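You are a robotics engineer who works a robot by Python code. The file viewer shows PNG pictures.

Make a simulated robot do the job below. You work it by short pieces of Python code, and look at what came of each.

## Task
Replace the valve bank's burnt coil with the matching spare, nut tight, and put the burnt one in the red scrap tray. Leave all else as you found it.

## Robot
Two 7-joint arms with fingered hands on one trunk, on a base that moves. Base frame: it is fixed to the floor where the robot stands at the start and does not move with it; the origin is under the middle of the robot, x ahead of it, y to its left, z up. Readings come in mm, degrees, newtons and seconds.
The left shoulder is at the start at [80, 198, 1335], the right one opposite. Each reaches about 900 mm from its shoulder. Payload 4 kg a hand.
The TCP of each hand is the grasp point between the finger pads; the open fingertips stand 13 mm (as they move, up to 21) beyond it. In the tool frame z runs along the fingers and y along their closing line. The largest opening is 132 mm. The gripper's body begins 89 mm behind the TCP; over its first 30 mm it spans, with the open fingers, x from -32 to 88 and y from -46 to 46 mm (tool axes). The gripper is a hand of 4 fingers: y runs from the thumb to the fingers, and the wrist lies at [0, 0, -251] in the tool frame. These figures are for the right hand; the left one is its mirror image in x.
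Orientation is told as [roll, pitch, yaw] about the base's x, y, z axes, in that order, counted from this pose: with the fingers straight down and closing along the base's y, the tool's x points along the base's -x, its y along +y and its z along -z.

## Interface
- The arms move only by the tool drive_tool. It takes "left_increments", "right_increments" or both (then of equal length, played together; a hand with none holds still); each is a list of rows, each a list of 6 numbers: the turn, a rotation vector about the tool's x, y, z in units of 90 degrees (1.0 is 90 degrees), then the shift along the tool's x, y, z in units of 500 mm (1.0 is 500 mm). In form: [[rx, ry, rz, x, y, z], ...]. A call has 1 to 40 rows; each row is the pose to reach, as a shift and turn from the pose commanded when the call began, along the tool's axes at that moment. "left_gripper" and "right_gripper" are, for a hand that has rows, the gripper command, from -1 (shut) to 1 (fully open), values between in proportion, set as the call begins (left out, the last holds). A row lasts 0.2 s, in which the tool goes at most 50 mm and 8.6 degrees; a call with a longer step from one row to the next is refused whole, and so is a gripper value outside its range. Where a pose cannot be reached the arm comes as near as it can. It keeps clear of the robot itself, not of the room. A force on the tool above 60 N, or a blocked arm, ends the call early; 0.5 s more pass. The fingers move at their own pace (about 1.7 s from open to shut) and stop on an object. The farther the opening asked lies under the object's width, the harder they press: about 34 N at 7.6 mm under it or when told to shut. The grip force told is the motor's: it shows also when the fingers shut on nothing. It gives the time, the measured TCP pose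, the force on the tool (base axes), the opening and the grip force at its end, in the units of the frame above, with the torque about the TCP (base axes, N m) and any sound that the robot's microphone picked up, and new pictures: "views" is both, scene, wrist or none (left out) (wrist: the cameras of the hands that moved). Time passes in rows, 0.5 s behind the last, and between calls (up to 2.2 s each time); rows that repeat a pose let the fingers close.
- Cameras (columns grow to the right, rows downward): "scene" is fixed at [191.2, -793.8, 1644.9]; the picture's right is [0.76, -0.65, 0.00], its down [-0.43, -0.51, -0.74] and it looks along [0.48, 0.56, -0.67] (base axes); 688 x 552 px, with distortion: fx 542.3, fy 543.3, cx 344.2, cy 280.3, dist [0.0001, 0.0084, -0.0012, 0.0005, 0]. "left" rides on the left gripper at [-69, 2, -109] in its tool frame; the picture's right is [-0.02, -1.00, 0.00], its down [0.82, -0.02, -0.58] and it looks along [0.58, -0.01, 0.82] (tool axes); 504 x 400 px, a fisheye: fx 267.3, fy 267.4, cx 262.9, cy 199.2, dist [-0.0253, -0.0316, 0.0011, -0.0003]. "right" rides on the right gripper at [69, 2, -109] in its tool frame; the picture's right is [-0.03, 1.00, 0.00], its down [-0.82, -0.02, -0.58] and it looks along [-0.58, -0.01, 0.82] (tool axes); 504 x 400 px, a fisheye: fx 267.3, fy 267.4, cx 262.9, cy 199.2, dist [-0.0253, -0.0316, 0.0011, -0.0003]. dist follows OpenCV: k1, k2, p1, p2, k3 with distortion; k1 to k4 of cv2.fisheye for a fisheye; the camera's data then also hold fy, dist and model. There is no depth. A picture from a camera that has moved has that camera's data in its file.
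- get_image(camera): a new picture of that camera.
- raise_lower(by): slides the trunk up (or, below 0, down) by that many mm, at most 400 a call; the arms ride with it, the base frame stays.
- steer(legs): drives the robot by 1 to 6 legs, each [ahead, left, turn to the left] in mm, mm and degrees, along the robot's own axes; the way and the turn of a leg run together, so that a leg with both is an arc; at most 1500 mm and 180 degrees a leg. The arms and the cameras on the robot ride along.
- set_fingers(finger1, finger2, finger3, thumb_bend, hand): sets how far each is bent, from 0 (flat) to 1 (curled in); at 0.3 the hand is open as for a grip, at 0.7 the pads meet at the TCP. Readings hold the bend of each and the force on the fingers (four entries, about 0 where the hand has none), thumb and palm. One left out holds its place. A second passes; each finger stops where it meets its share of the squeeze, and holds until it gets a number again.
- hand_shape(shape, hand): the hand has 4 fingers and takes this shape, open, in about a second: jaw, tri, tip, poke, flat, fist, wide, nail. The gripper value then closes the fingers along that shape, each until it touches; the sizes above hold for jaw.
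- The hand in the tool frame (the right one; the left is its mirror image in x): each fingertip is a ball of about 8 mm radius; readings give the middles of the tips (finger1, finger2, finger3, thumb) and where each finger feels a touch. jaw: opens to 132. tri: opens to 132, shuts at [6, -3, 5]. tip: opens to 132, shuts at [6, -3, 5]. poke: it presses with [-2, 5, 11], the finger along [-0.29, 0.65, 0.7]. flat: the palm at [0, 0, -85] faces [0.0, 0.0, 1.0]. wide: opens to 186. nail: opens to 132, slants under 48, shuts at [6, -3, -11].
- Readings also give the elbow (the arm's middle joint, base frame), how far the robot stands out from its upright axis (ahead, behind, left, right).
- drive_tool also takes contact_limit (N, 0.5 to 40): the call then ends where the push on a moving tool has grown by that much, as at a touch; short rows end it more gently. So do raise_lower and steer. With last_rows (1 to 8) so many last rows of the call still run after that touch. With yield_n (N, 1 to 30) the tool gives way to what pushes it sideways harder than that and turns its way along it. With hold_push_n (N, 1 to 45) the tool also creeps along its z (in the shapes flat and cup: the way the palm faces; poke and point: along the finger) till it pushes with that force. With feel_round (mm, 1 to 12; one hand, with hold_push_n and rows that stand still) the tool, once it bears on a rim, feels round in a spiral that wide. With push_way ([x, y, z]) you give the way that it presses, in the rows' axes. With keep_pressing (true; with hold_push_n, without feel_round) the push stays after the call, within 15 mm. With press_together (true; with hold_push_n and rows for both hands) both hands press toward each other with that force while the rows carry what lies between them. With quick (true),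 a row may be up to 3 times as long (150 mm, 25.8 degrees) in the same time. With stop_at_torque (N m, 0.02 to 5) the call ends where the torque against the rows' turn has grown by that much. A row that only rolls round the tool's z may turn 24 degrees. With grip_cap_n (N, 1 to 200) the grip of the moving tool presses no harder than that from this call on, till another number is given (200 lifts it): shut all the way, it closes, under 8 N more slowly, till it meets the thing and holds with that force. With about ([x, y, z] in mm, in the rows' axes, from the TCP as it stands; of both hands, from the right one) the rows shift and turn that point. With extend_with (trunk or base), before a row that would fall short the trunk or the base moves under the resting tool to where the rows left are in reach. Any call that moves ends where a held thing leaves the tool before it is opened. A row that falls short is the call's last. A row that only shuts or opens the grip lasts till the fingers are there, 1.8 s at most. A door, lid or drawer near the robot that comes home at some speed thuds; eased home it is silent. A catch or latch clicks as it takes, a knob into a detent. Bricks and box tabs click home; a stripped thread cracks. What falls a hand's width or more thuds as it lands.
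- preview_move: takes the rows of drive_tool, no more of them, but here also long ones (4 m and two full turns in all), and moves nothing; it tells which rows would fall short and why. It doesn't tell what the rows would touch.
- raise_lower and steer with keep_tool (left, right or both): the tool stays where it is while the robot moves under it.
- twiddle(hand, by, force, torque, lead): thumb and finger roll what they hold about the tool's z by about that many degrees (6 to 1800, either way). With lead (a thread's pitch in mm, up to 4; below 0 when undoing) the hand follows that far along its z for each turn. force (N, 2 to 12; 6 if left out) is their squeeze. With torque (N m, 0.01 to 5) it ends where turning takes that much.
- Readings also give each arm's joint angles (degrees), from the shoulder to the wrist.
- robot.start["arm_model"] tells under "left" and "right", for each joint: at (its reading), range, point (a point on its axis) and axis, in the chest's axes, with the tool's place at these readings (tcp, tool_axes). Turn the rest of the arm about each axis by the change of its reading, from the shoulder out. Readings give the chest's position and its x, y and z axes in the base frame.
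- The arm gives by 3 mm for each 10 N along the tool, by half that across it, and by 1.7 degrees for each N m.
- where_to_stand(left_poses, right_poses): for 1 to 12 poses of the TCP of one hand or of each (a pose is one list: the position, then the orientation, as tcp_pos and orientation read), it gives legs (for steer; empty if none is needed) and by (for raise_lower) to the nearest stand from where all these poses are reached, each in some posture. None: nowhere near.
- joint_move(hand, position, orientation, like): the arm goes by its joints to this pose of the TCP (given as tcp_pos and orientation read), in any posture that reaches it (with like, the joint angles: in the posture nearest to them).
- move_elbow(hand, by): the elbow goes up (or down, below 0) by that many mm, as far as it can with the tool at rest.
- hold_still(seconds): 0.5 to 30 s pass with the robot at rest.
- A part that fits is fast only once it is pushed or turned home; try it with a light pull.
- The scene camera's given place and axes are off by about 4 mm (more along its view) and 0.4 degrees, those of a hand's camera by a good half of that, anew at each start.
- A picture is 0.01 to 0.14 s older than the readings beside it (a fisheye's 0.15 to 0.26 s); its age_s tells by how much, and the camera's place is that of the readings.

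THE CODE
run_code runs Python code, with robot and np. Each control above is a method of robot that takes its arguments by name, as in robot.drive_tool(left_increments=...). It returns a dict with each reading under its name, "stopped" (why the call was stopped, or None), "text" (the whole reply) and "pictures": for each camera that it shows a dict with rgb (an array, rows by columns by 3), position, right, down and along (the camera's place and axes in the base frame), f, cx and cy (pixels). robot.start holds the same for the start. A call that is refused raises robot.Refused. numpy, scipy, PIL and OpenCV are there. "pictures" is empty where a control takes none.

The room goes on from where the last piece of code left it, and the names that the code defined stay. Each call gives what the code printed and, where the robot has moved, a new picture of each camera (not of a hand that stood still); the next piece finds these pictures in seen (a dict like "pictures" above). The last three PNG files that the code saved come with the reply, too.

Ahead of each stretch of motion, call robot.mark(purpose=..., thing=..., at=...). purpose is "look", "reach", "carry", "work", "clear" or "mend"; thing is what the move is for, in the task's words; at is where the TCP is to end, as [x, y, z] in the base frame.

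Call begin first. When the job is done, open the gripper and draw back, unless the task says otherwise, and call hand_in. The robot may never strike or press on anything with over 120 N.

Request:
begin()

```text
The code runs in /workdir/runs/start0.
time_s: 0.0
left_tcp_pos: [337.6, 194.4, 995.4]
left_orientation: [0.0, -0.1, 0.0]
left_wrist_force: [-0.4, 0.0, -0.3]
left_moment: [0.01, -0.01, 0.0]
left_grip_width: 131.5
left_gripper_force: 0.1
left_shape: jaw
left_bend: [0.3, 0.3, 0.3, 0.3]
left_finger forces: [0.0, 0.0, 0.0, 0.0, 0.0, 0.0]
left_fingertips: [[-17.5, 73.5, 4.7], [17.6, 74.3, 5.3], [18.3, -74.0, 5.6], [-18.2, -73.6, 4.7]]
left_joint angles: [-0.8, -63.4, 95.1, 86.3, 73.5, -163.3, 164.3]
left_elbow: [50.2, 197.2, 1136.9]
right_tcp_pos: [470.3, -146.5, 950.7]
right_orientation: [-0.1, 0.1, 0.1]
right_wrist_force: [0.0, -0.5, 0.1]
right_moment: [0.0, -0.02, 0.02]
right_grip_width: 131.9
right_gripper_force: 0.0
right_shape: jaw
right_bend: [0.3, 0.3, 0.3, 0.3]
right_finger forces: [0.0, 0.0, 0.0, 0.1, 0.0, 0.1]
right_fingertips: [[17.3, 73.6, 5.1], [-18.4, 74.5, 5.1], [-18.2, -74.0, 6.1], [18.5, -74.4, 4.7]]
right_joint angles: [-7.3, -15.5, 65.1, 68.5, 105.8, 163.9, 23.2]
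right_elbow: [185.3, -184.4, 1092.3]
trunk travel left (down, up): [-744.0, 96.0]
robot x, y, heading: [5.6, 0.3, 0.0]
stands out: [529.0, 275.0, 278.0, 275.0]
chest position: [0.6, 0.0, 1335.6]
chest axes: [[1.0, 0.0, -0.0013], [0.0, 1.0, -0.0001], [0.0013, 0.0001, 1.0]]
at 0 s; pictures: scene, right, left
```

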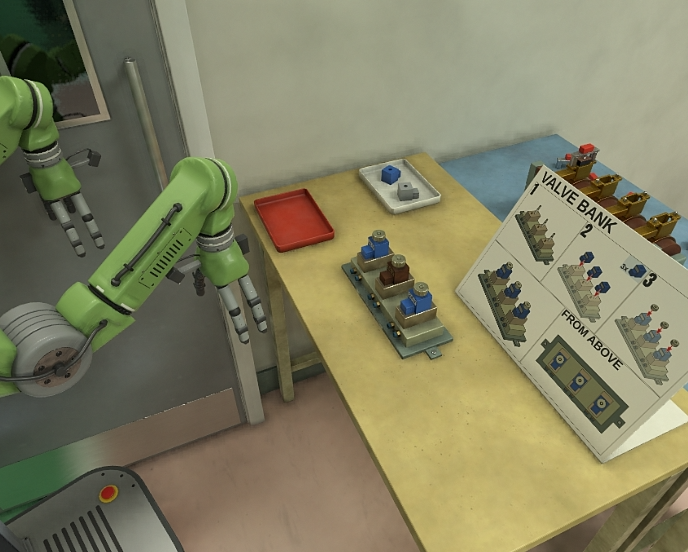

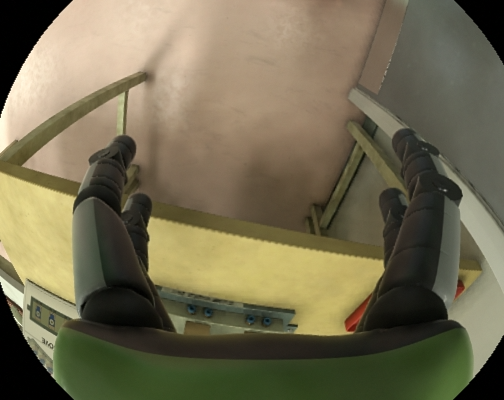

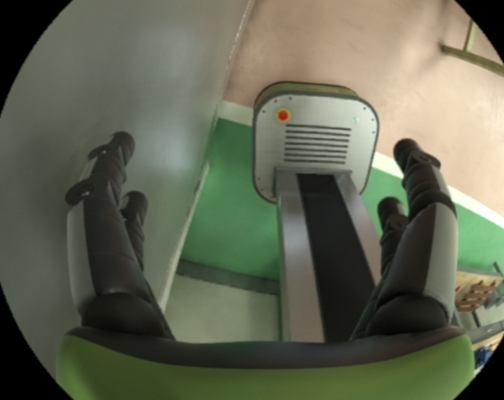

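```python
from PIL import Image
import cv2, json
s=robot.start
print(s.keys())
print(s['arm_model'])
for k,p in s['pictures'].items():
    print(k,{a:b for a,b in p.items() if a!='rgb'})
sc=s['pictures']['scene']['rgb']
def crop(img,box,sc_,name):
    im=Image.fromarray(img).crop(box); im=im.resize((im.width*sc_,im.height*sc_),Image.BICUBIC); im.save(name)
crop(sc,(320,215,470,375),6,'a.png')
crop(sc,(240,145,460,265),5,'b.png')
crop(sc,(445,150,688,470),4,'c.png')
```

```text
dict_keys(['stopped', 'text', 'time_s', 'left_tcp_pos', 'left_orientation', 'left_wrist_force', 'left_moment', 'left_grip_width', 'left_gripper_force', 'left_shape', 'left_bend', 'left_finger forces', 'left_fingertips', 'left_joint angles', 'left_elbow', 'right_tcp_pos', 'right_orientation', 'right_wrist_force', 'right_moment', 'right_grip_width', 'right_gripper_force', 'right_shape', 'right_bend', 'right_finger forces', 'right_fingertips', 'right_joint angles', 'right_elbow', 'trunk travel left (down, up)', 'robot x, y, heading', 'stands out', 'chest position', 'chest axes', 'pictures', 'arm_model'])
{'left': {'at': [-0.77, -63.41, 95.1, 86.29, 73.55, -163.26, 164.32], 'range': [[-107.0, 107.0], [-66.0, 124.0], [-26.0, 95.0], [2.0, 147.0], [-164.0, 164.0], [-164.0, 164.0], [-172.0, 172.0]], 'point': [[78.2, 197.4, 100.3], [78.3, 197.4, 0.3], [-71.8, 199.4, -75.1], [47.3, 197.8, -198.9], [150.4, 196.4, -184.8], [333.5, 194.0, -87.2], [333.6, 194.0, -157.2]], 'axis': [[-0.0013, -0.0001, 1.0], [-0.0134, -0.9999, -0.0001], [-0.0134, -0.9999, -0.0001], [-0.0134, -0.9999, -0.0001], [-0.8824, 0.0119, -0.4703], [-0.8352, -0.2341, 0.4977], [-0.0027, -0.0011, 1.0]], 'slides': [False, False, False, False, False, False, False], 'tcp': [334.1, 194.2, -338.6], 'tool_axes': [[-1.0, 0.0006, -0.0027], [0.0006, 1.0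, 0.0011], [0.0027, 0.0011, -1.0]]}, 'right': {'at': [-7.34, -15.51, 65.08, 68.52, 105.82, 163.88, 23.16], 'range': [[-107.0, 107.0], [-66.0, 124.0], [-26.0, 95.0], [2.0, 147.0], [-164.0, 164.0], [-164.0, 164.0], [-172.0, 172.0]], 'point': [[78.2, -197.7, 100.3], [78.3, -197.7, 0.2], [34.0, -203.4, -161.7], [184.0, -184.1, -243.0], [286.3, -170.9, -228.7], [467.7, -147.5, -130.8], [467.8, -147.5, -200.8]], 'axis': [[0.0013, 0.0001, -1.0], [0.1278, -0.9918, 0.0001], [0.1278, -0.9918, 0.0001], [0.1278, -0.9918, 0.0001], [0.8744, 0.1127, 0.4719], [0.7971, 0.3407, -0.4985], [0.0019, 0.0004, -1.0]], 'slides': [False, False, False, False, False, False, False], 'tcp': [468.2, -147.4, -382.1], 'tool_axes': [[-1.0, 0.0001, -0.0019], [0.0001, 1.0, 0.0004], [0.0019, 0.0004, -1.0]]}}
scene {'position': array([ 191.2, -793.8, 1644.9]), 'right': array([ 0.7635, -0.6458,  0.    ]), 'down': array([-0.4349, -0.5143, -0.7392]), 'along': array([ 0.4773,  0.5644, -0.6735]), 'f': 542.3, 'cx': 344.2, 'cy': 280.3, 'fy': 543.3, 'dist': array([ 0.0001,  0.0084, -0.0012,  0.0005,  0.    ]), 'model': 'radial', 'age_s': 0.092}
right {'position': array([ 401.6, -145.6, 1060.6]), 'right': array([2.570e-02, 9.997e-01, 3.000e-04]), 'down': array([ 0.8162, -0.0212,  0.5774]), 'along': array([ 0.5772, -0.0146, -0.8165]), 'f': 267.3, 'cx': 262.9, 'cy': 199.2, 'fy': 267.4, 'dist': array([-0.0253, -0.0316,  0.0011, -0.0003]), 'model': 'fisheye', 'age_s': 0.244}
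left {'position': array([ 406.4,  195.4, 1105.6]), 'right': array([ 2.450e-02, -9.997e-01, -1.000e-04]), 'down': array([-0.8164, -0.0201,  0.5773]), 'along': array([-0.5771, -0.0141, -0.8166]), 'f': 267.3, 'cx': 262.9, 'cy': 199.2, 'fy': 267.4, 'dist': array([-0.0253, -0.0316,  0.0011, -0.0003]), 'model': 'fisheye', 'age_s': 0.171}
at 0 s; pictures: a.png, b.png, c.png
```

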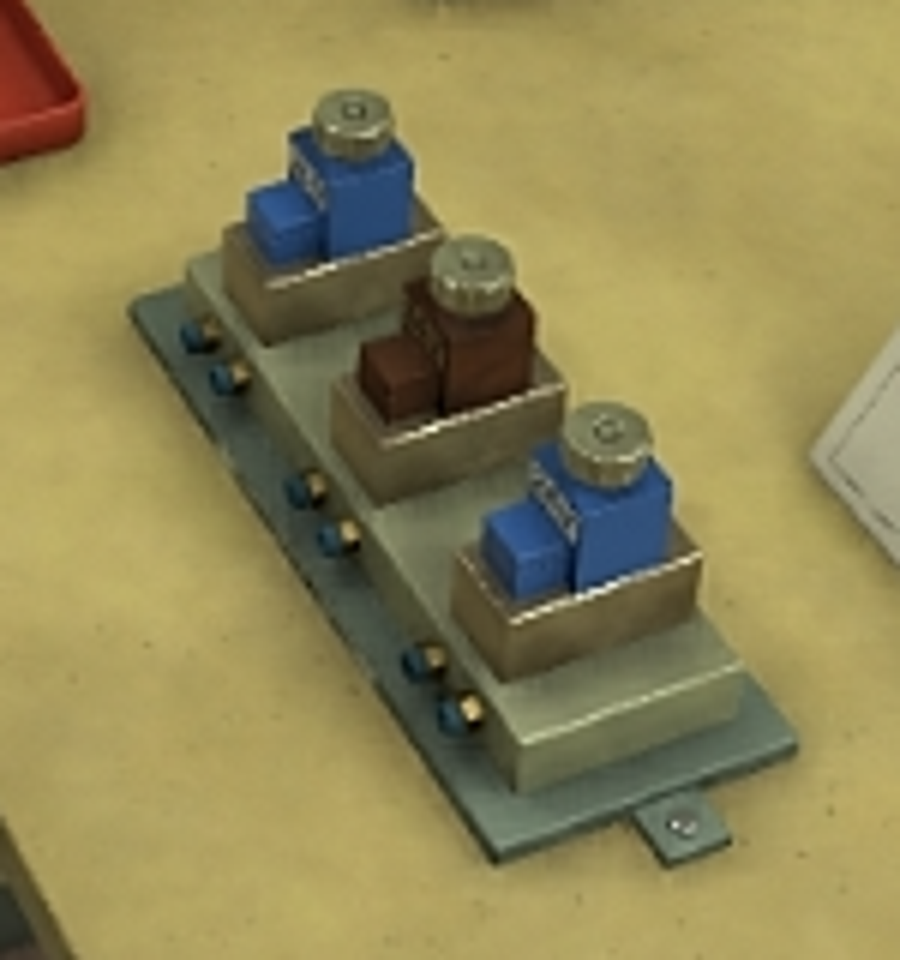

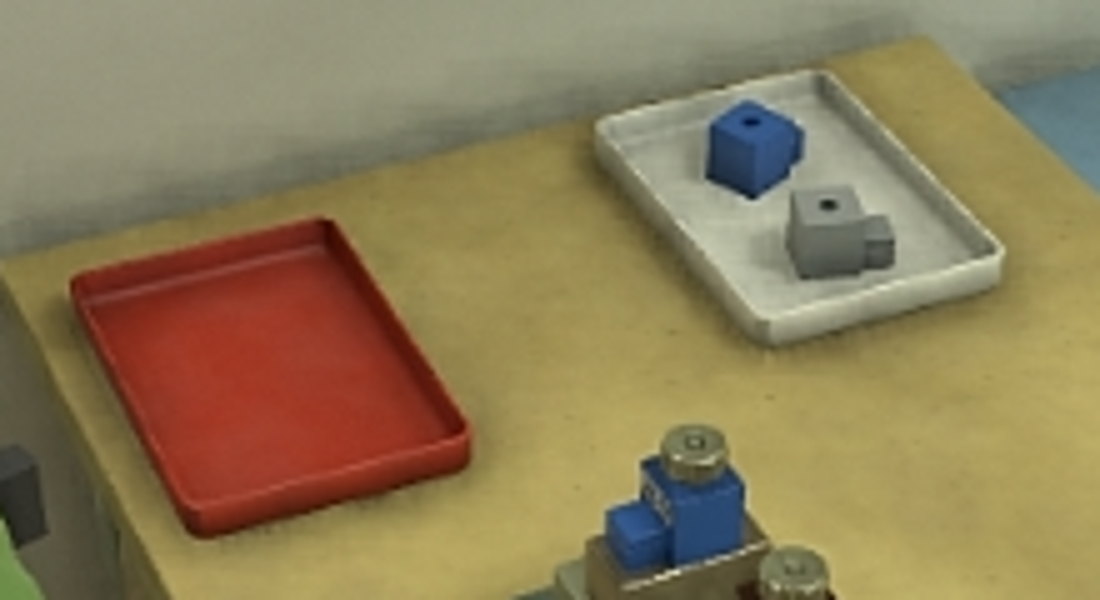

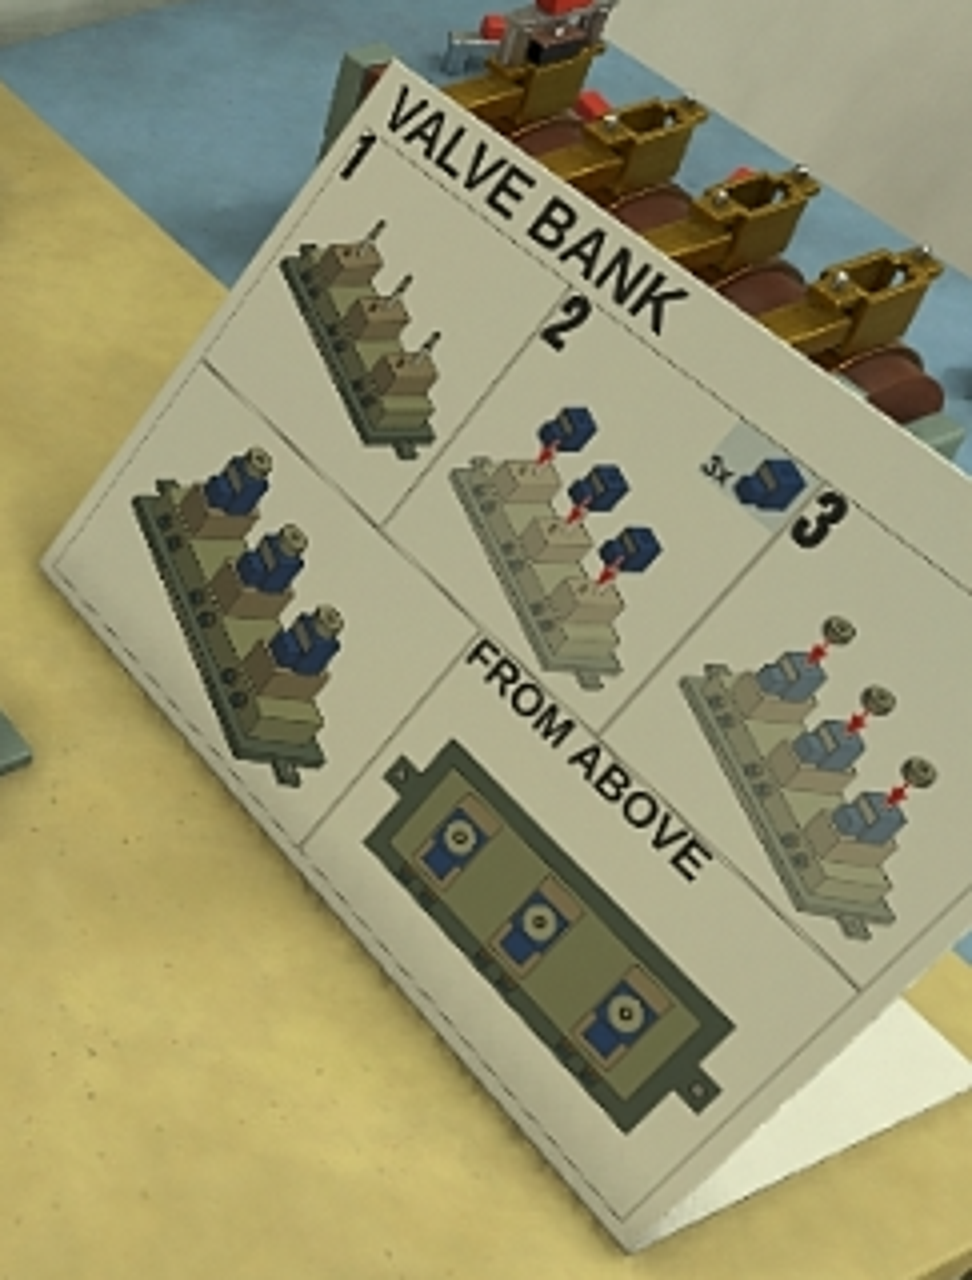

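```python
from scipy.spatial.transform import Rotation as Rot
from scipy.optimize import least_squares
def ray(cam,u,v):
    K=np.array([[cam['f'],0,cam['cx']],[0,cam['fy'],cam['cy']],[0,0,1.]])
    p=np.array([[[u,v]]],float)
    if cam['model']=='fisheye':
        k=np.array(cam['dist'],float)
        x=(u-cam['cx'])/cam['f']; y=(v-cam['cy'])/cam['fy']; td=np.hypot(x,y); t=td
        for _ in range(30):
            f=t*(1+k[0]*t**2+k[1]*t**4+k[2]*t**6+k[3]*t**8)-td
            df=1+3*k[0]*t**2+5*k[1]*t**4+7*k[2]*t**6+9*k[3]*t**8
            t-=f/df
        d=np.array([np.sin(t)*x/max(td,1e-9),np.sin(t)*y/max(td,1e-9),np.cos(t)])
    else:
        q=cv2.undistortPoints(p,K,np.array(cam['dist'],float))[0,0]; d=np.array([q[0],q[1],1])
    w=d[0]*np.array(cam['right'])+d[1]*np.array(cam['down'])+d[2]*np.array(cam['along'])
    return np.array(cam['position'],float),w/np.linalg.norm(w)
def proj(cam,P):
    P=np.atleast_2d(np.array(P,float))-np.array(cam['position'])
    c=np.stack([P@np.array(cam['right']),P@np.array(cam['down']),P@np.array(cam['along'])],1)
    k=np.array(cam['dist'],float)
    if cam['model']=='fisheye':
        r=np.hypot(c[:,0],c[:,1]); t=np.arctan2(r,c[:,2]); td=t*(1+k[0]*t**2+k[1]*t**4+k[2]*t**6+k[3]*t**8)
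        x=td*c[:,0]/np.maximum(r,1e-9); y=td*c[:,1]/np.maximum(r,1e-9)
    else:
        a=c[:,0]/c[:,2]; b=c[:,1]/c[:,2]; r2=a*a+b*b; g=1+k[0]*r2+k[1]*r2**2+k[4]*r2**3
        x=a*g+2*k[2]*a*b+k[3]*(r2+2*a*a); y=b*g+k[2]*(r2+2*b*b)+2*k[3]*a*b
    return np.stack([cam['f']*x+cam['cx'],cam['fy']*y+cam['cy']],1)
def onz(cam,u,v,z):
    o,d=ray(cam,u,v); return o+d*(z-o[2])/d[2]
def tri(obs):
    A=np.zeros((3,3));b=np.zeros(3);rs=[ray(*o) for o in obs]
    for o,d in rs:
        M=np.eye(3)-np.outer(d,d);A+=M;b+=M@o
    P=np.linalg.solve(A,b)
    return P,[float(np.linalg.norm(np.cross(P-o,d))) for o,d in rs]
def avg(name,n=6):
    ims=[]
    for i in range(n):
        r=robot.get_image(camera=name); c=r['pictures'][name]; ims.append(c['rgb'].astype(float))
    c=dict(c); c['rgb']=np.clip(np.mean(ims,0)+.5,0,255).astype(np.uint8); return c
from PIL import ImageDraw
def view(cam,box,k,name,pts=None,grid=10,gain=1.0):
    img=np.clip(cam['rgb'].astype(float)*gain,0,255).astype(np.uint8)
    im=Image.fromarray(img).crop(box); im=im.resize((im.width*k,im.height*k),Image.BICUBIC)
    d=ImageDraw.Draw(im)
    if grid:
        for x in range((box[0]//grid+1)*grid,box[2],grid):
            X=(x-box[0]+.5)*k; d.line([X,0,X,8],fill=(255,255,255)); d.text((X-8,10),str(x),fill=(255,255,255))
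        for y in range((box[1]//grid+1)*grid,box[3],grid):
            Y=(y-box[1]+.5)*k; d.line([0,Y,8,Y],fill=(255,255,255)); d.text((10,Y-5),str(y),fill=(255,255,255))
    if pts is not None:
        for u,v in pts:
            X=(u-box[0]+.5)*k;Y=(v-box[1]+.5)*k; d.ellipse([X-2,Y-2,X+2,Y+2],fill=(255,0,255))
    im.save(name)
S0=avg('scene',8); R0=avg('right',6)
view(S0,(330,220,460,368),8,'a.png')
view(R0,(130,260,380,350),5,'b.png')
view(S0,(350,152,450,222),12,'c.png')
```

```text
at 0 s; pictures: a.png, b.png, c.png
```

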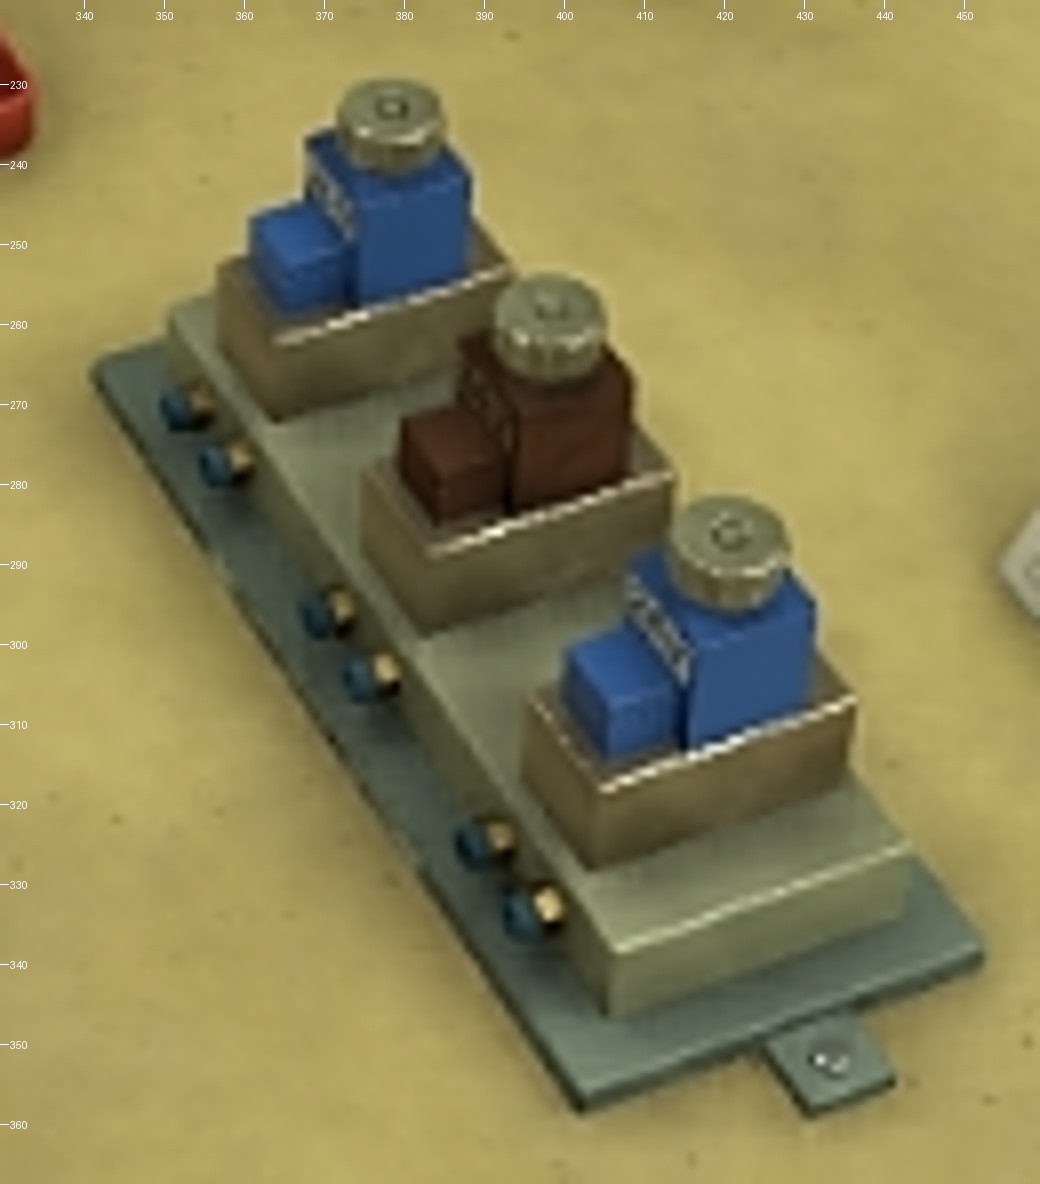

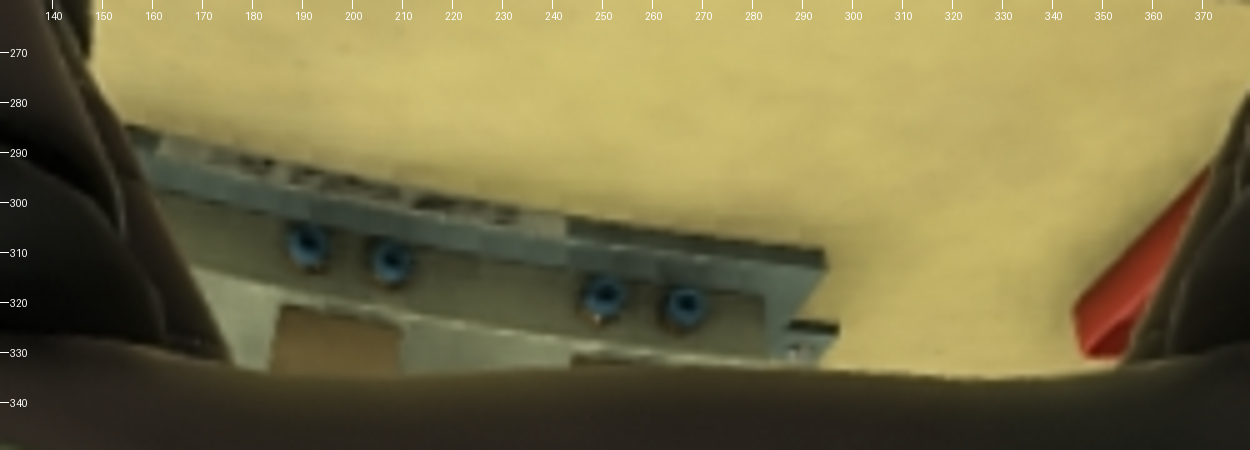

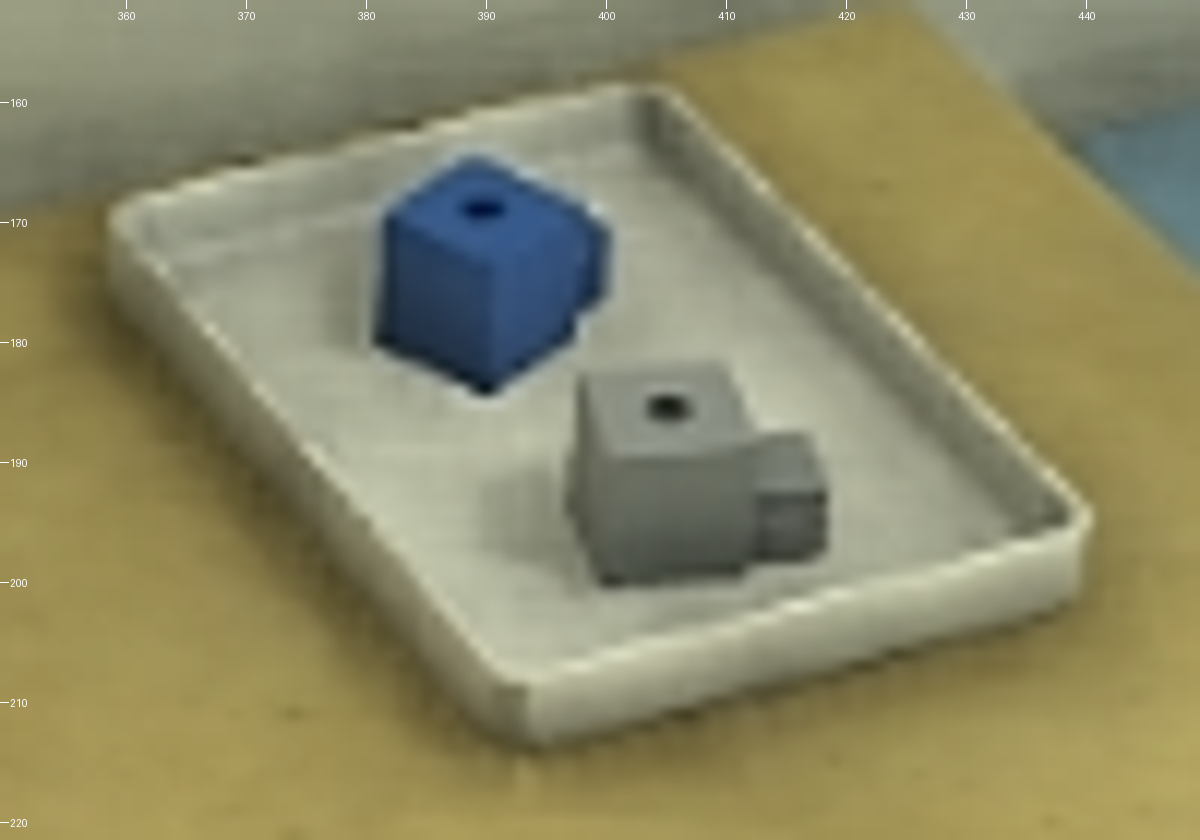

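```python
for a,b in [((341,265.5),(294.5,313)),((350.5,270.5),(267,320)),((355.5,277.5),(250.5,318.5)),((368.3,296),(208,311.5)),((373.7,304.5),(191,308))]:
    print(tri([(S0,*a),(R0,*b)]))
view(R0,(330,220,500,350),6,'b.png')
view(S0,(230,175,345,260),9,'a.png')
```

```text
(array([ 767.58523325, -102.00677333,  857.33466757]), [8.295468866126727, 8.295468866126745])
(array([ 758.62586289, -143.84091658,  874.45997869]), [9.319044755085217, 9.319044755085374])
(array([ 751.35454761, -167.83459075,  875.49846339]), [9.062692681375546, 9.062692681375488])
(array([ 732.79328862, -227.0377846 ,  876.5296312 ]), [9.33846110184512, 9.33846110184529])
(array([ 725.43558834, -250.87251709,  876.09188063]), [8.746214095734036, 8.74621409573419])
at 0 s; pictures: b.png, a.png
```

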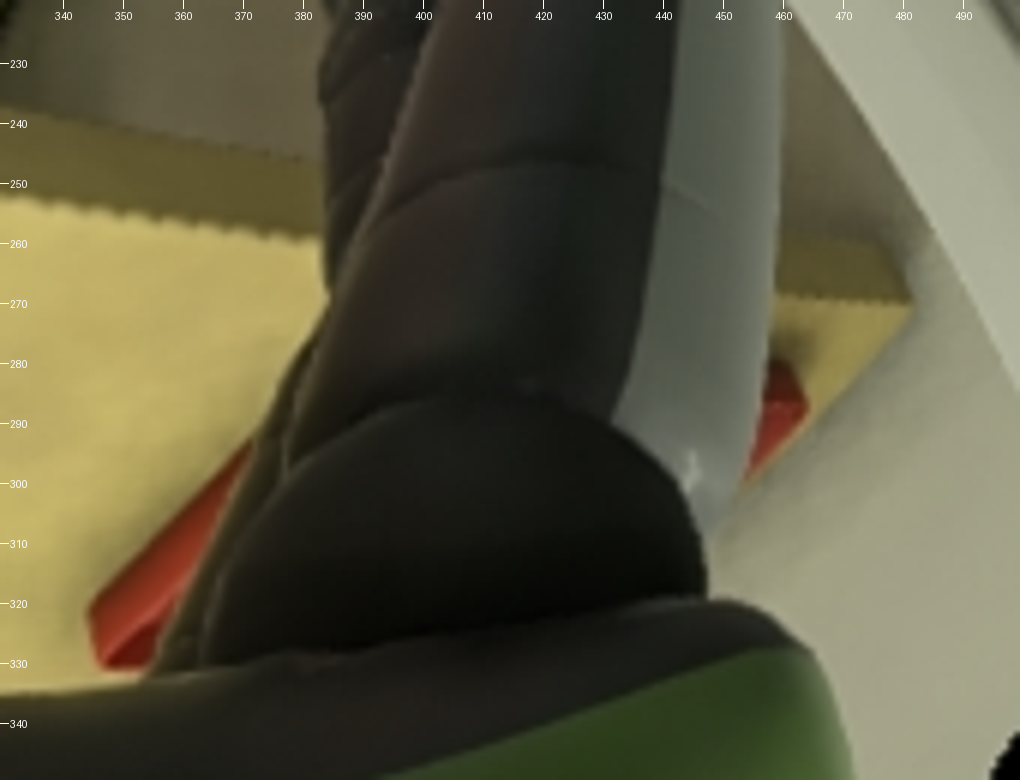

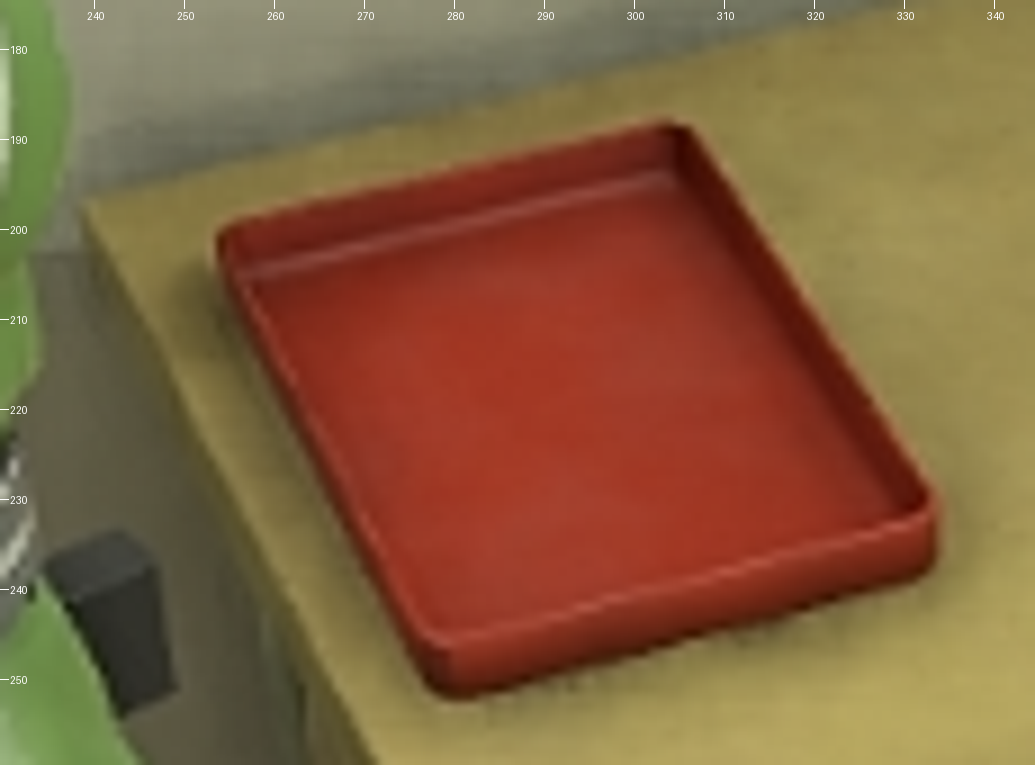

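```python
R00=np.diag([-1.,1,-1])
def Rof(o): return Rot.from_euler('xyz',o,degrees=True).as_matrix()@R00
def oof(R): return Rot.from_matrix(R@R00.T).as_euler('xyz',degrees=True)
def tips(r,h): return np.array(r[h+'_tcp_pos'])+np.array(r[h+'_fingertips'])@Rof(r[h+'_orientation']).T
pr=proj(S0,tips(s,'right')); pl=proj(S0,tips(s,'left')); print(pr,pl)
view(S0,(205,280,285,355),12,'a.png',pr,gain=1.4)
view(S0,(45,195,125,270),12,'b.png',pl,gain=1.4)
view(R0,(0,0,504,400),2,'c.png',proj(R0,tips(s,'right')),grid=50,gain=1.3)
print(tri([(S0,238.5,197.3),(R0,481.5,270)]))
```

```text
[[200.54480262 297.83457413]
 [217.1661833  289.03989159]
 [261.38931013 334.39675308]
 [243.34551567 344.42623254]] [[ 72.29306836 215.10414628]
 [ 54.91922786 221.70955175]
 [ 81.9252918  257.94236521]
 [100.69697509 249.51620885]]
(array([768.77067496, 323.87967356, 825.18960736]), [4.313504278246901, 4.313504278246743])
at 0 s; pictures: a.png, b.png, c.png
```

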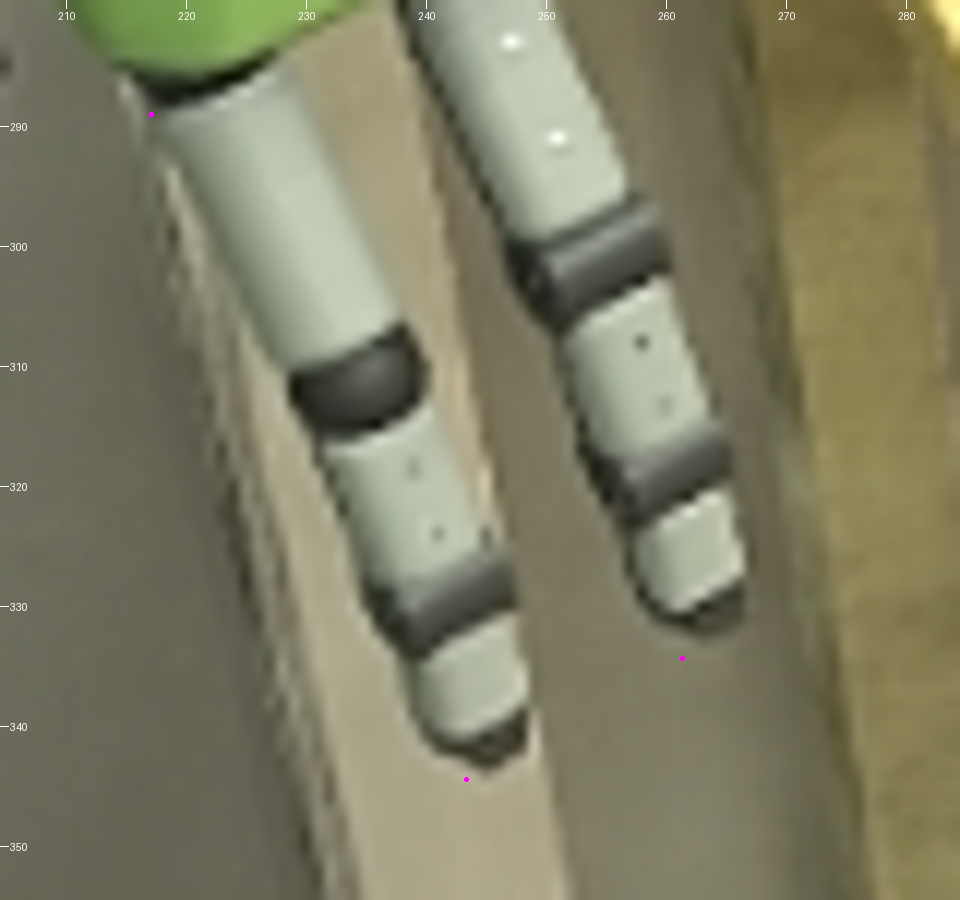

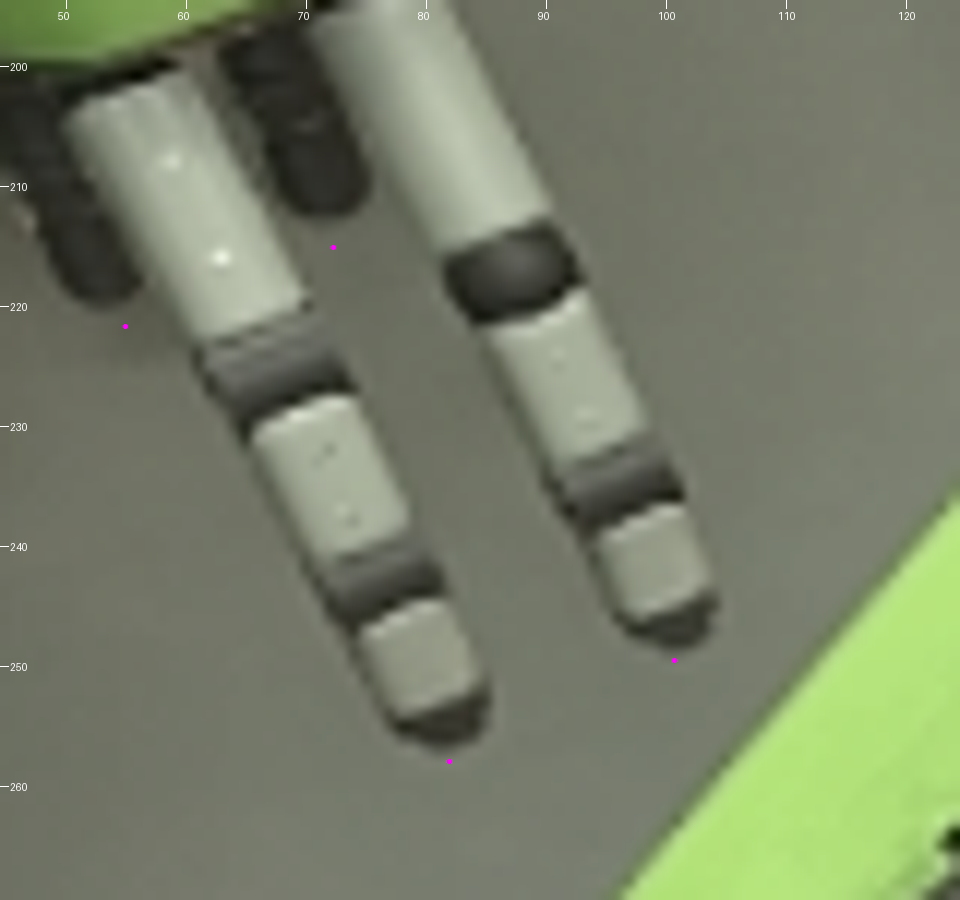

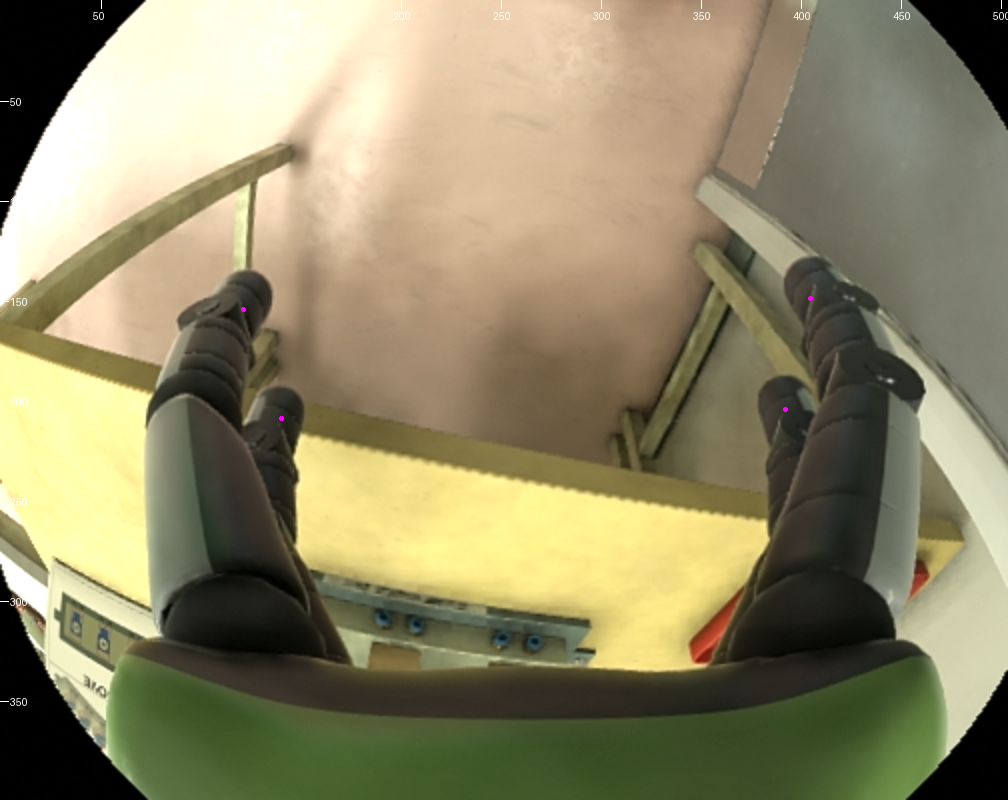

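```python
def corr(cam,p):
    # p: rotation (deg, camera axes) and shift (mm, camera axes)
    M=np.stack([cam['right'],cam['down'],cam['along']],1).astype(float)
    U,_,Vt=np.linalg.svd(M); M=U@Vt
    M2=M@Rot.from_rotvec(np.radians(p[:3])).as_matrix()
    c=dict(cam); c['position']=np.array(cam['position'])+M@p[3:6]; c['right'],c['down'],c['along']=M2.T; return c
nomR=np.array([[18,74,5],[-18,74,5],[-18,-74,5],[18,-74,5.]]); nomL=nomR*[-1,1,1]
TR=np.array(s['right_tcp_pos'])+nomR@Rof(s['right_orientation']).T
TL=np.array(s['left_tcp_pos'])+nomL@Rof(s['left_orientation']).T
known=[('s',S0,TL[0],(71.3,208.8),1),('s',S0,TL[1],(53.2,216.2),1),('s',S0,TL[2],(81,252.2),1),('s',S0,TL[3],(99.8,244),1),
       ('s',S0,TR[2],(262.2,327.6),1),('s',S0,TR[3],(244.2,338.8),1),
       ('r',R0,TR[0],(404.5,140.5),2.5),('r',R0,TR[1],(391,199.5),2.5),('r',R0,TR[2],(139.5,204.5),2.5),('r',R0,TR[3],(122.5,147),2.5)]
pairs=[((341,265.5),(294.5,313)),((350.5,270.5),(267,320)),((355.5,277.5),(250.5,318.5)),((368.3,296),(208,311.5)),((373.7,304.5),(191,308)),((238.5,197.3),(481.5,270))]
X0=np.array([tri([(S0,*a),(R0,*b)])[0] for a,b in pairs])
def res(x):
    ps,prr=x[:6],x[6:12]; X=x[12:].reshape(-1,3); out=[ps[:3]/.4,ps[3:]/[4,4,6],prr[:3]/.25,prr[3:]/2.4]
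    for t,c,P,uv,sg in known: out.append((proj(corr(c,ps if t=='s' else prr),P)[0]-uv)/sg)
    cs,cr=corr(S0,ps),corr(R0,prr)
    for (a,b),P in zip(pairs,X): out+= [(proj(cs,P)[0]-a)/.5,(proj(cr,P)[0]-b)/.5]
    return np.concatenate(out)
f=least_squares(res,np.r_[np.zeros(12),X0.ravel()]); np.set_printoptions(precision=2,suppress=True,linewidth=150)
print(f.x[:12]); print(f.x[12:].reshape(-1,3)); print(f.fun)
PS=f.x[:6]; PR=f.x[6:12]
view(S0,(505,195,570,270),12,'a.png'); view(S0,(530,325,640,440),9,'b.png')
```

```text
[-0.56 -0.04  0.29 -0.84  2.83  5.5  -0.18 -0.1  -0.1   0.64  3.1   0.13]
[[ 760.66 -107.22  857.37]
 [ 752.63 -148.22  873.42]
 [ 746.04 -171.71  874.15]
 [ 728.79 -230.21  874.37]
 [ 721.91 -253.79  873.89]
 [ 737.85  275.02  847.37]]
[-1.41 -0.1   0.72 -0.21  0.71  0.92 -0.72 -0.41 -0.39  0.27  1.29  0.06  0.06  0.49  0.33 -0.09  0.22 -0.23  0.21  0.01 -0.25  0.11 -0.   -0.75
  0.18  0.39  0.09 -0.63 -0.19 -0.43 -0.05  0.53 -0.06 -0.76 -0.31 -0.45  0.02  0.55  0.2   0.33 -0.    0.23  0.08  0.14 -0.07  0.66  0.2   0.43
  0.01 -0.07 -0.02 -0.05 -0.3  -0.21 -0.37 -0.04]
at 0 s; pictures: a.png, b.png
```

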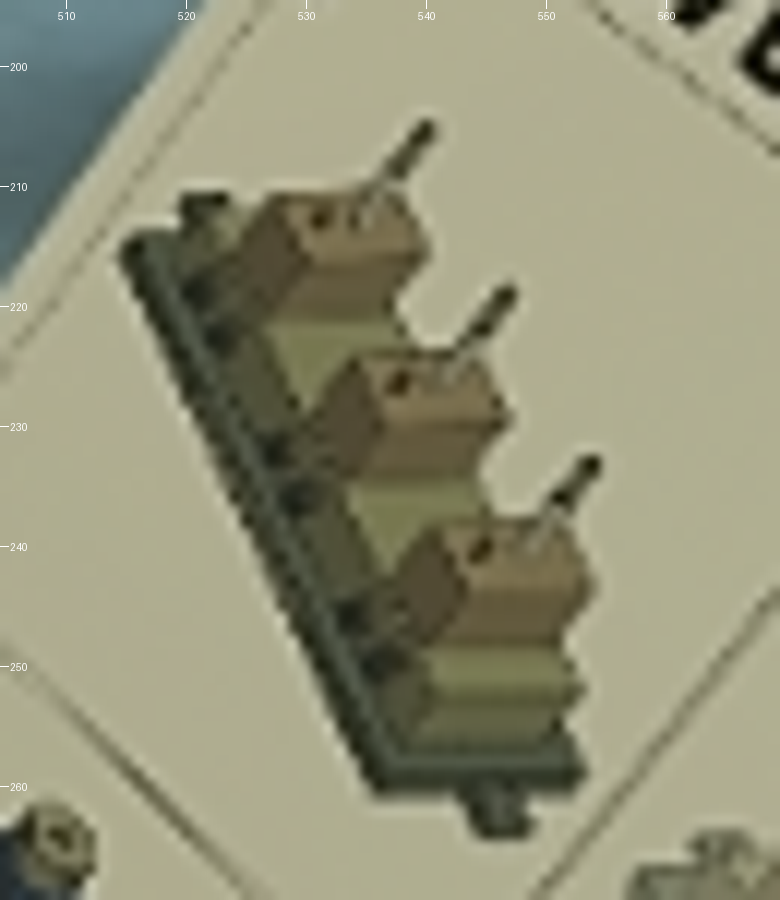

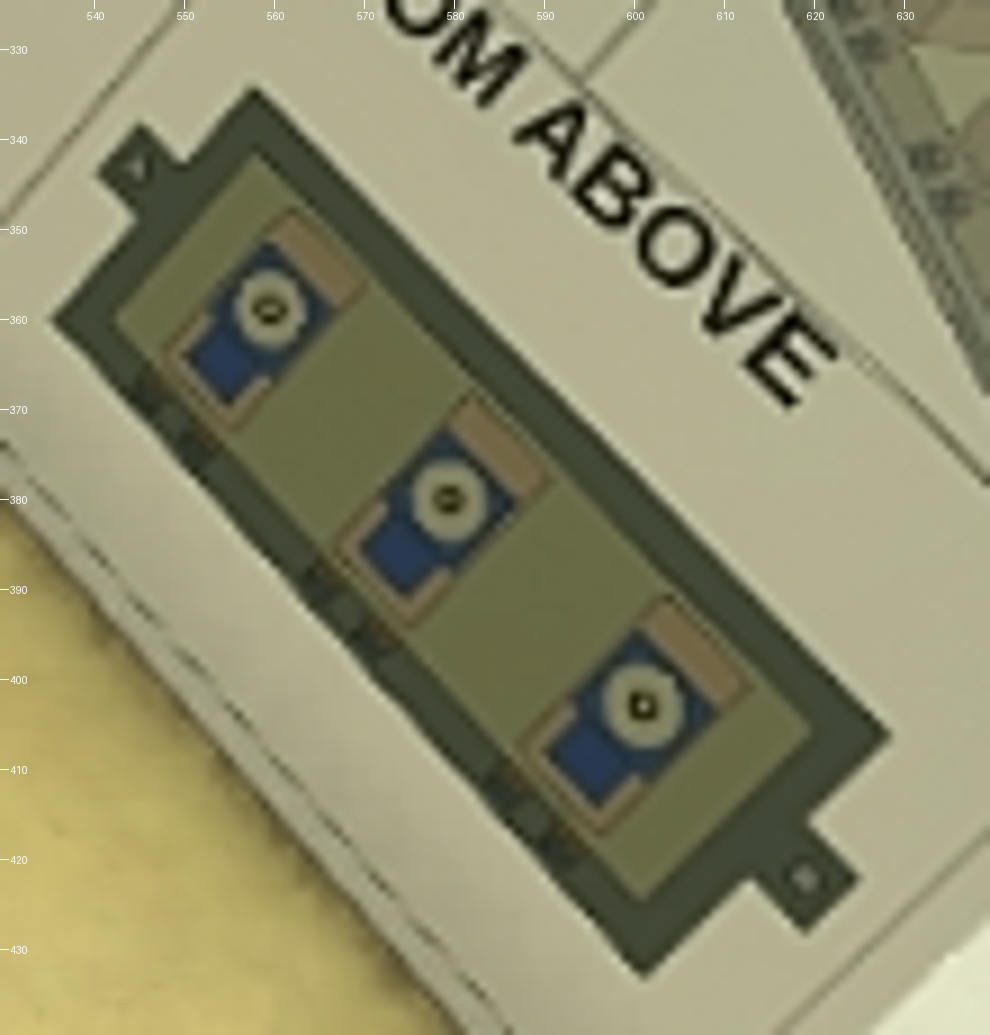

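```python
S=corr(S0,PS)
zt=850
print('table edge',[onz(S,*p,zt) for p in [(238.5,197.3),(425,550),(426,152),(688,470)]])
print('plate top',[onz(S,*p,857.4) for p in [(341,265.5),(402,356.5),(452.3,338.5)]])
def vert(top,bot,zb):
    B=onz(S,*bot,zb); 
    f=least_squares(lambda z: proj(S,[B[0],B[1],z[0]])[0]-top,[zb+20]); return B,f.x[0],f.fun
print('manifold',vert((406,338),(405.5,346.5),857.4))
zm=vert((406,338),(405.5,346.5),857.4)[1]
print('valve',vert((404.5,318.3),(403.8,328),zm), vert((383.3,288.5),(383,298.8),zm), vert((364.3,262),(364,272.3),zm))
zv=vert((404.5,318.3),(403.8,328),zm)[1]
print('valve top corners',[onz(S,*p,zv) for p in [(395.3,306),(404.5,318.3),(436.3,306.8),(374.5,278),(383.3,288.5),(413.8,278.3),(356.7,252.5),(364.3,262),(393.8,252.8)]])
print('coil',vert((416,300),(415.2,313),zv),vert((431.3,295),(430.3,307.5),zv))
print('conn',vert((406.2,306.5),(405.8,314.3),zv))
for z in (950,955,960,965): print(z,[onz(S,*p,z) for p in [(378.3,233),(398.3,258.4),(420.8,286.5)]])
print('red',[onz(S,*p,zt+22) for p in [(253.5,200),(305,188),(333.5,230.5),(278,246)]])
print('white',[onz(S,*p,zt+22) for p in [(358.5,169),(404.5,158.5),(440.5,194.5),(392.5,208.5)]])
print('spare',vert((390.2,173.3),(390,184.5),zt+3))
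print('spare top',[onz(S,*p,zt+38) for p in [(381.5,169.3),(390.2,173.3),(397.8,168.3),(389,164.3),(389.7,168.8)]])
print('grey top',[onz(S,*p,zt+38) for p in [(397.7,182.3),(399.7,189.7),(412.3,188.7),(410,181.7),(405,185.5)]])
print('board',[onz(S,*p,zt) for p in [(455,292),(603,463)]])
print('door/wall floor',[onz(S,*p,0) for p in [(0,500),(245,425),(262,421),(285,400)]])
```

```text
table edge [array([736.07, 270.83, 850.  ]), array([ 467.88, -635.67,  850.  ]), array([1265.35,  114.38,  850.  ]), array([ 863.63, -817.06,  850.  ])]
plate top [array([ 759.87, -108.25,  857.4 ]), array([ 681.96, -374.62,  857.4 ]), array([ 785.1 , -405.71,  857.4 ])]
manifold (array([ 703.8 , -361.92,  857.4 ]), np.float64(881.3192243189962), array([0.45, 0.05]))
valve (array([ 717.68, -341.16,  881.32]), np.float64(907.7385587058243), array([0.32, 0.03])) (array([ 741.37, -259.44,  881.32]), np.float64(909.4388461851898), array([0.35, 0.02])) (array([ 765.07, -176.78,  881.32]), np.float64(909.6931747652425), array([-0.01, -0.  ]))
valve top corners [array([ 726.59, -307.04,  907.74]), array([ 717.3 , -340.72,  907.74]), array([ 783.57, -358.72,  907.74]), array([ 749.64, -224.4 ,  907.74]), array([ 742.18, -257.72,  907.74]), array([ 808.24, -275.91,  907.74]), array([ 774.79, -142.24,  907.74]), array([ 766.62, -175.15,  907.74]), array([ 833.02, -193.6 ,  907.74])]
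coil (array([ 741.92, -344.14,  907.74]), np.float64(941.5805176972311), array([0.79, 0.1 ])) (array([ 773.67, -352.64,  907.74]), np.float64(940.2337059812595), array([0.84, 0.13]))
conn (array([ 726.31, -335.12,  907.74]), np.float64(928.2672093746143), array([0.42, 0.04]))
950 [array([ 815.94, -162.01,  950.  ]), array([ 790.8 , -246.03,  950.  ]), array([ 766.41, -329.68,  950.  ])]
955 [array([ 811.42, -166.58,  955.  ]), array([ 786.46, -249.99,  955.  ]), array([ 762.24, -333.04,  955.  ])]
960 [array([ 806.89, -171.14,  960.  ]), array([ 782.11, -253.94,  960.  ]), array([ 758.08, -336.39,  960.  ])]
965 [array([ 802.36, -175.71,  965.  ]), array([ 777.77, -257.9 ,  965.  ]), array([ 753.91, -339.74,  965.  ])]
red [array([742.75, 206.97, 872.  ]), array([871.66, 166.14, 872.  ]), array([814.7 , -16.61, 872.  ]), array([684.97,  20.79, 872.  ])]
white [array([1034.75,  145.26,  872.  ]), array([1165.58,  103.47,  872.  ]), array([1110.4 ,  -78.28,  872.  ]), array([978.04, -43.01, 872.  ])]
spare (array([1067.55,   57.19,  853.  ]), np.float64(886.7343167455239), array([0.5 , 0.03]))
spare top [array([1061.52,   85.48,  888.  ]), array([1065.2 ,   56.72,  888.  ]), array([1097.05,   61.25,  888.  ]), array([1093.45,   90.59,  888.  ]), array([1079.36,   73.29,  888.  ])]
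grey top [array([1050.2 ,   13.96,  888.  ]), array([1030.56,  -13.07,  888.  ]), array([1057.32,  -30.32,  888.  ]), array([1075.61,   -4.34,  888.  ]), array([1053.79,   -8.35,  888.  ])]
board [array([ 891.75, -320.63,  850.  ]), array([ 774.85, -726.17,  850.  ])]
door/wall floor [array([-127.67,  489.7 ,    0.  ]), array([594.13, 220.85,   0.  ]), array([647.78, 195.88,   0.  ]), array([759.47, 214.33,   0.  ])]
at 0 s; pictures: none, as the robot has not moved
```

```python
L0=avg('left',4)
view(S0,(0,0,344,276),3,'a.png',grid=20)
view(S0,(0,276,344,552),3,'b.png',grid=20)
view(L0,(0,0,504,400),2,'c.png',grid=20)
```

```text
at 0 s; pictures: a.png, b.png, c.png
```

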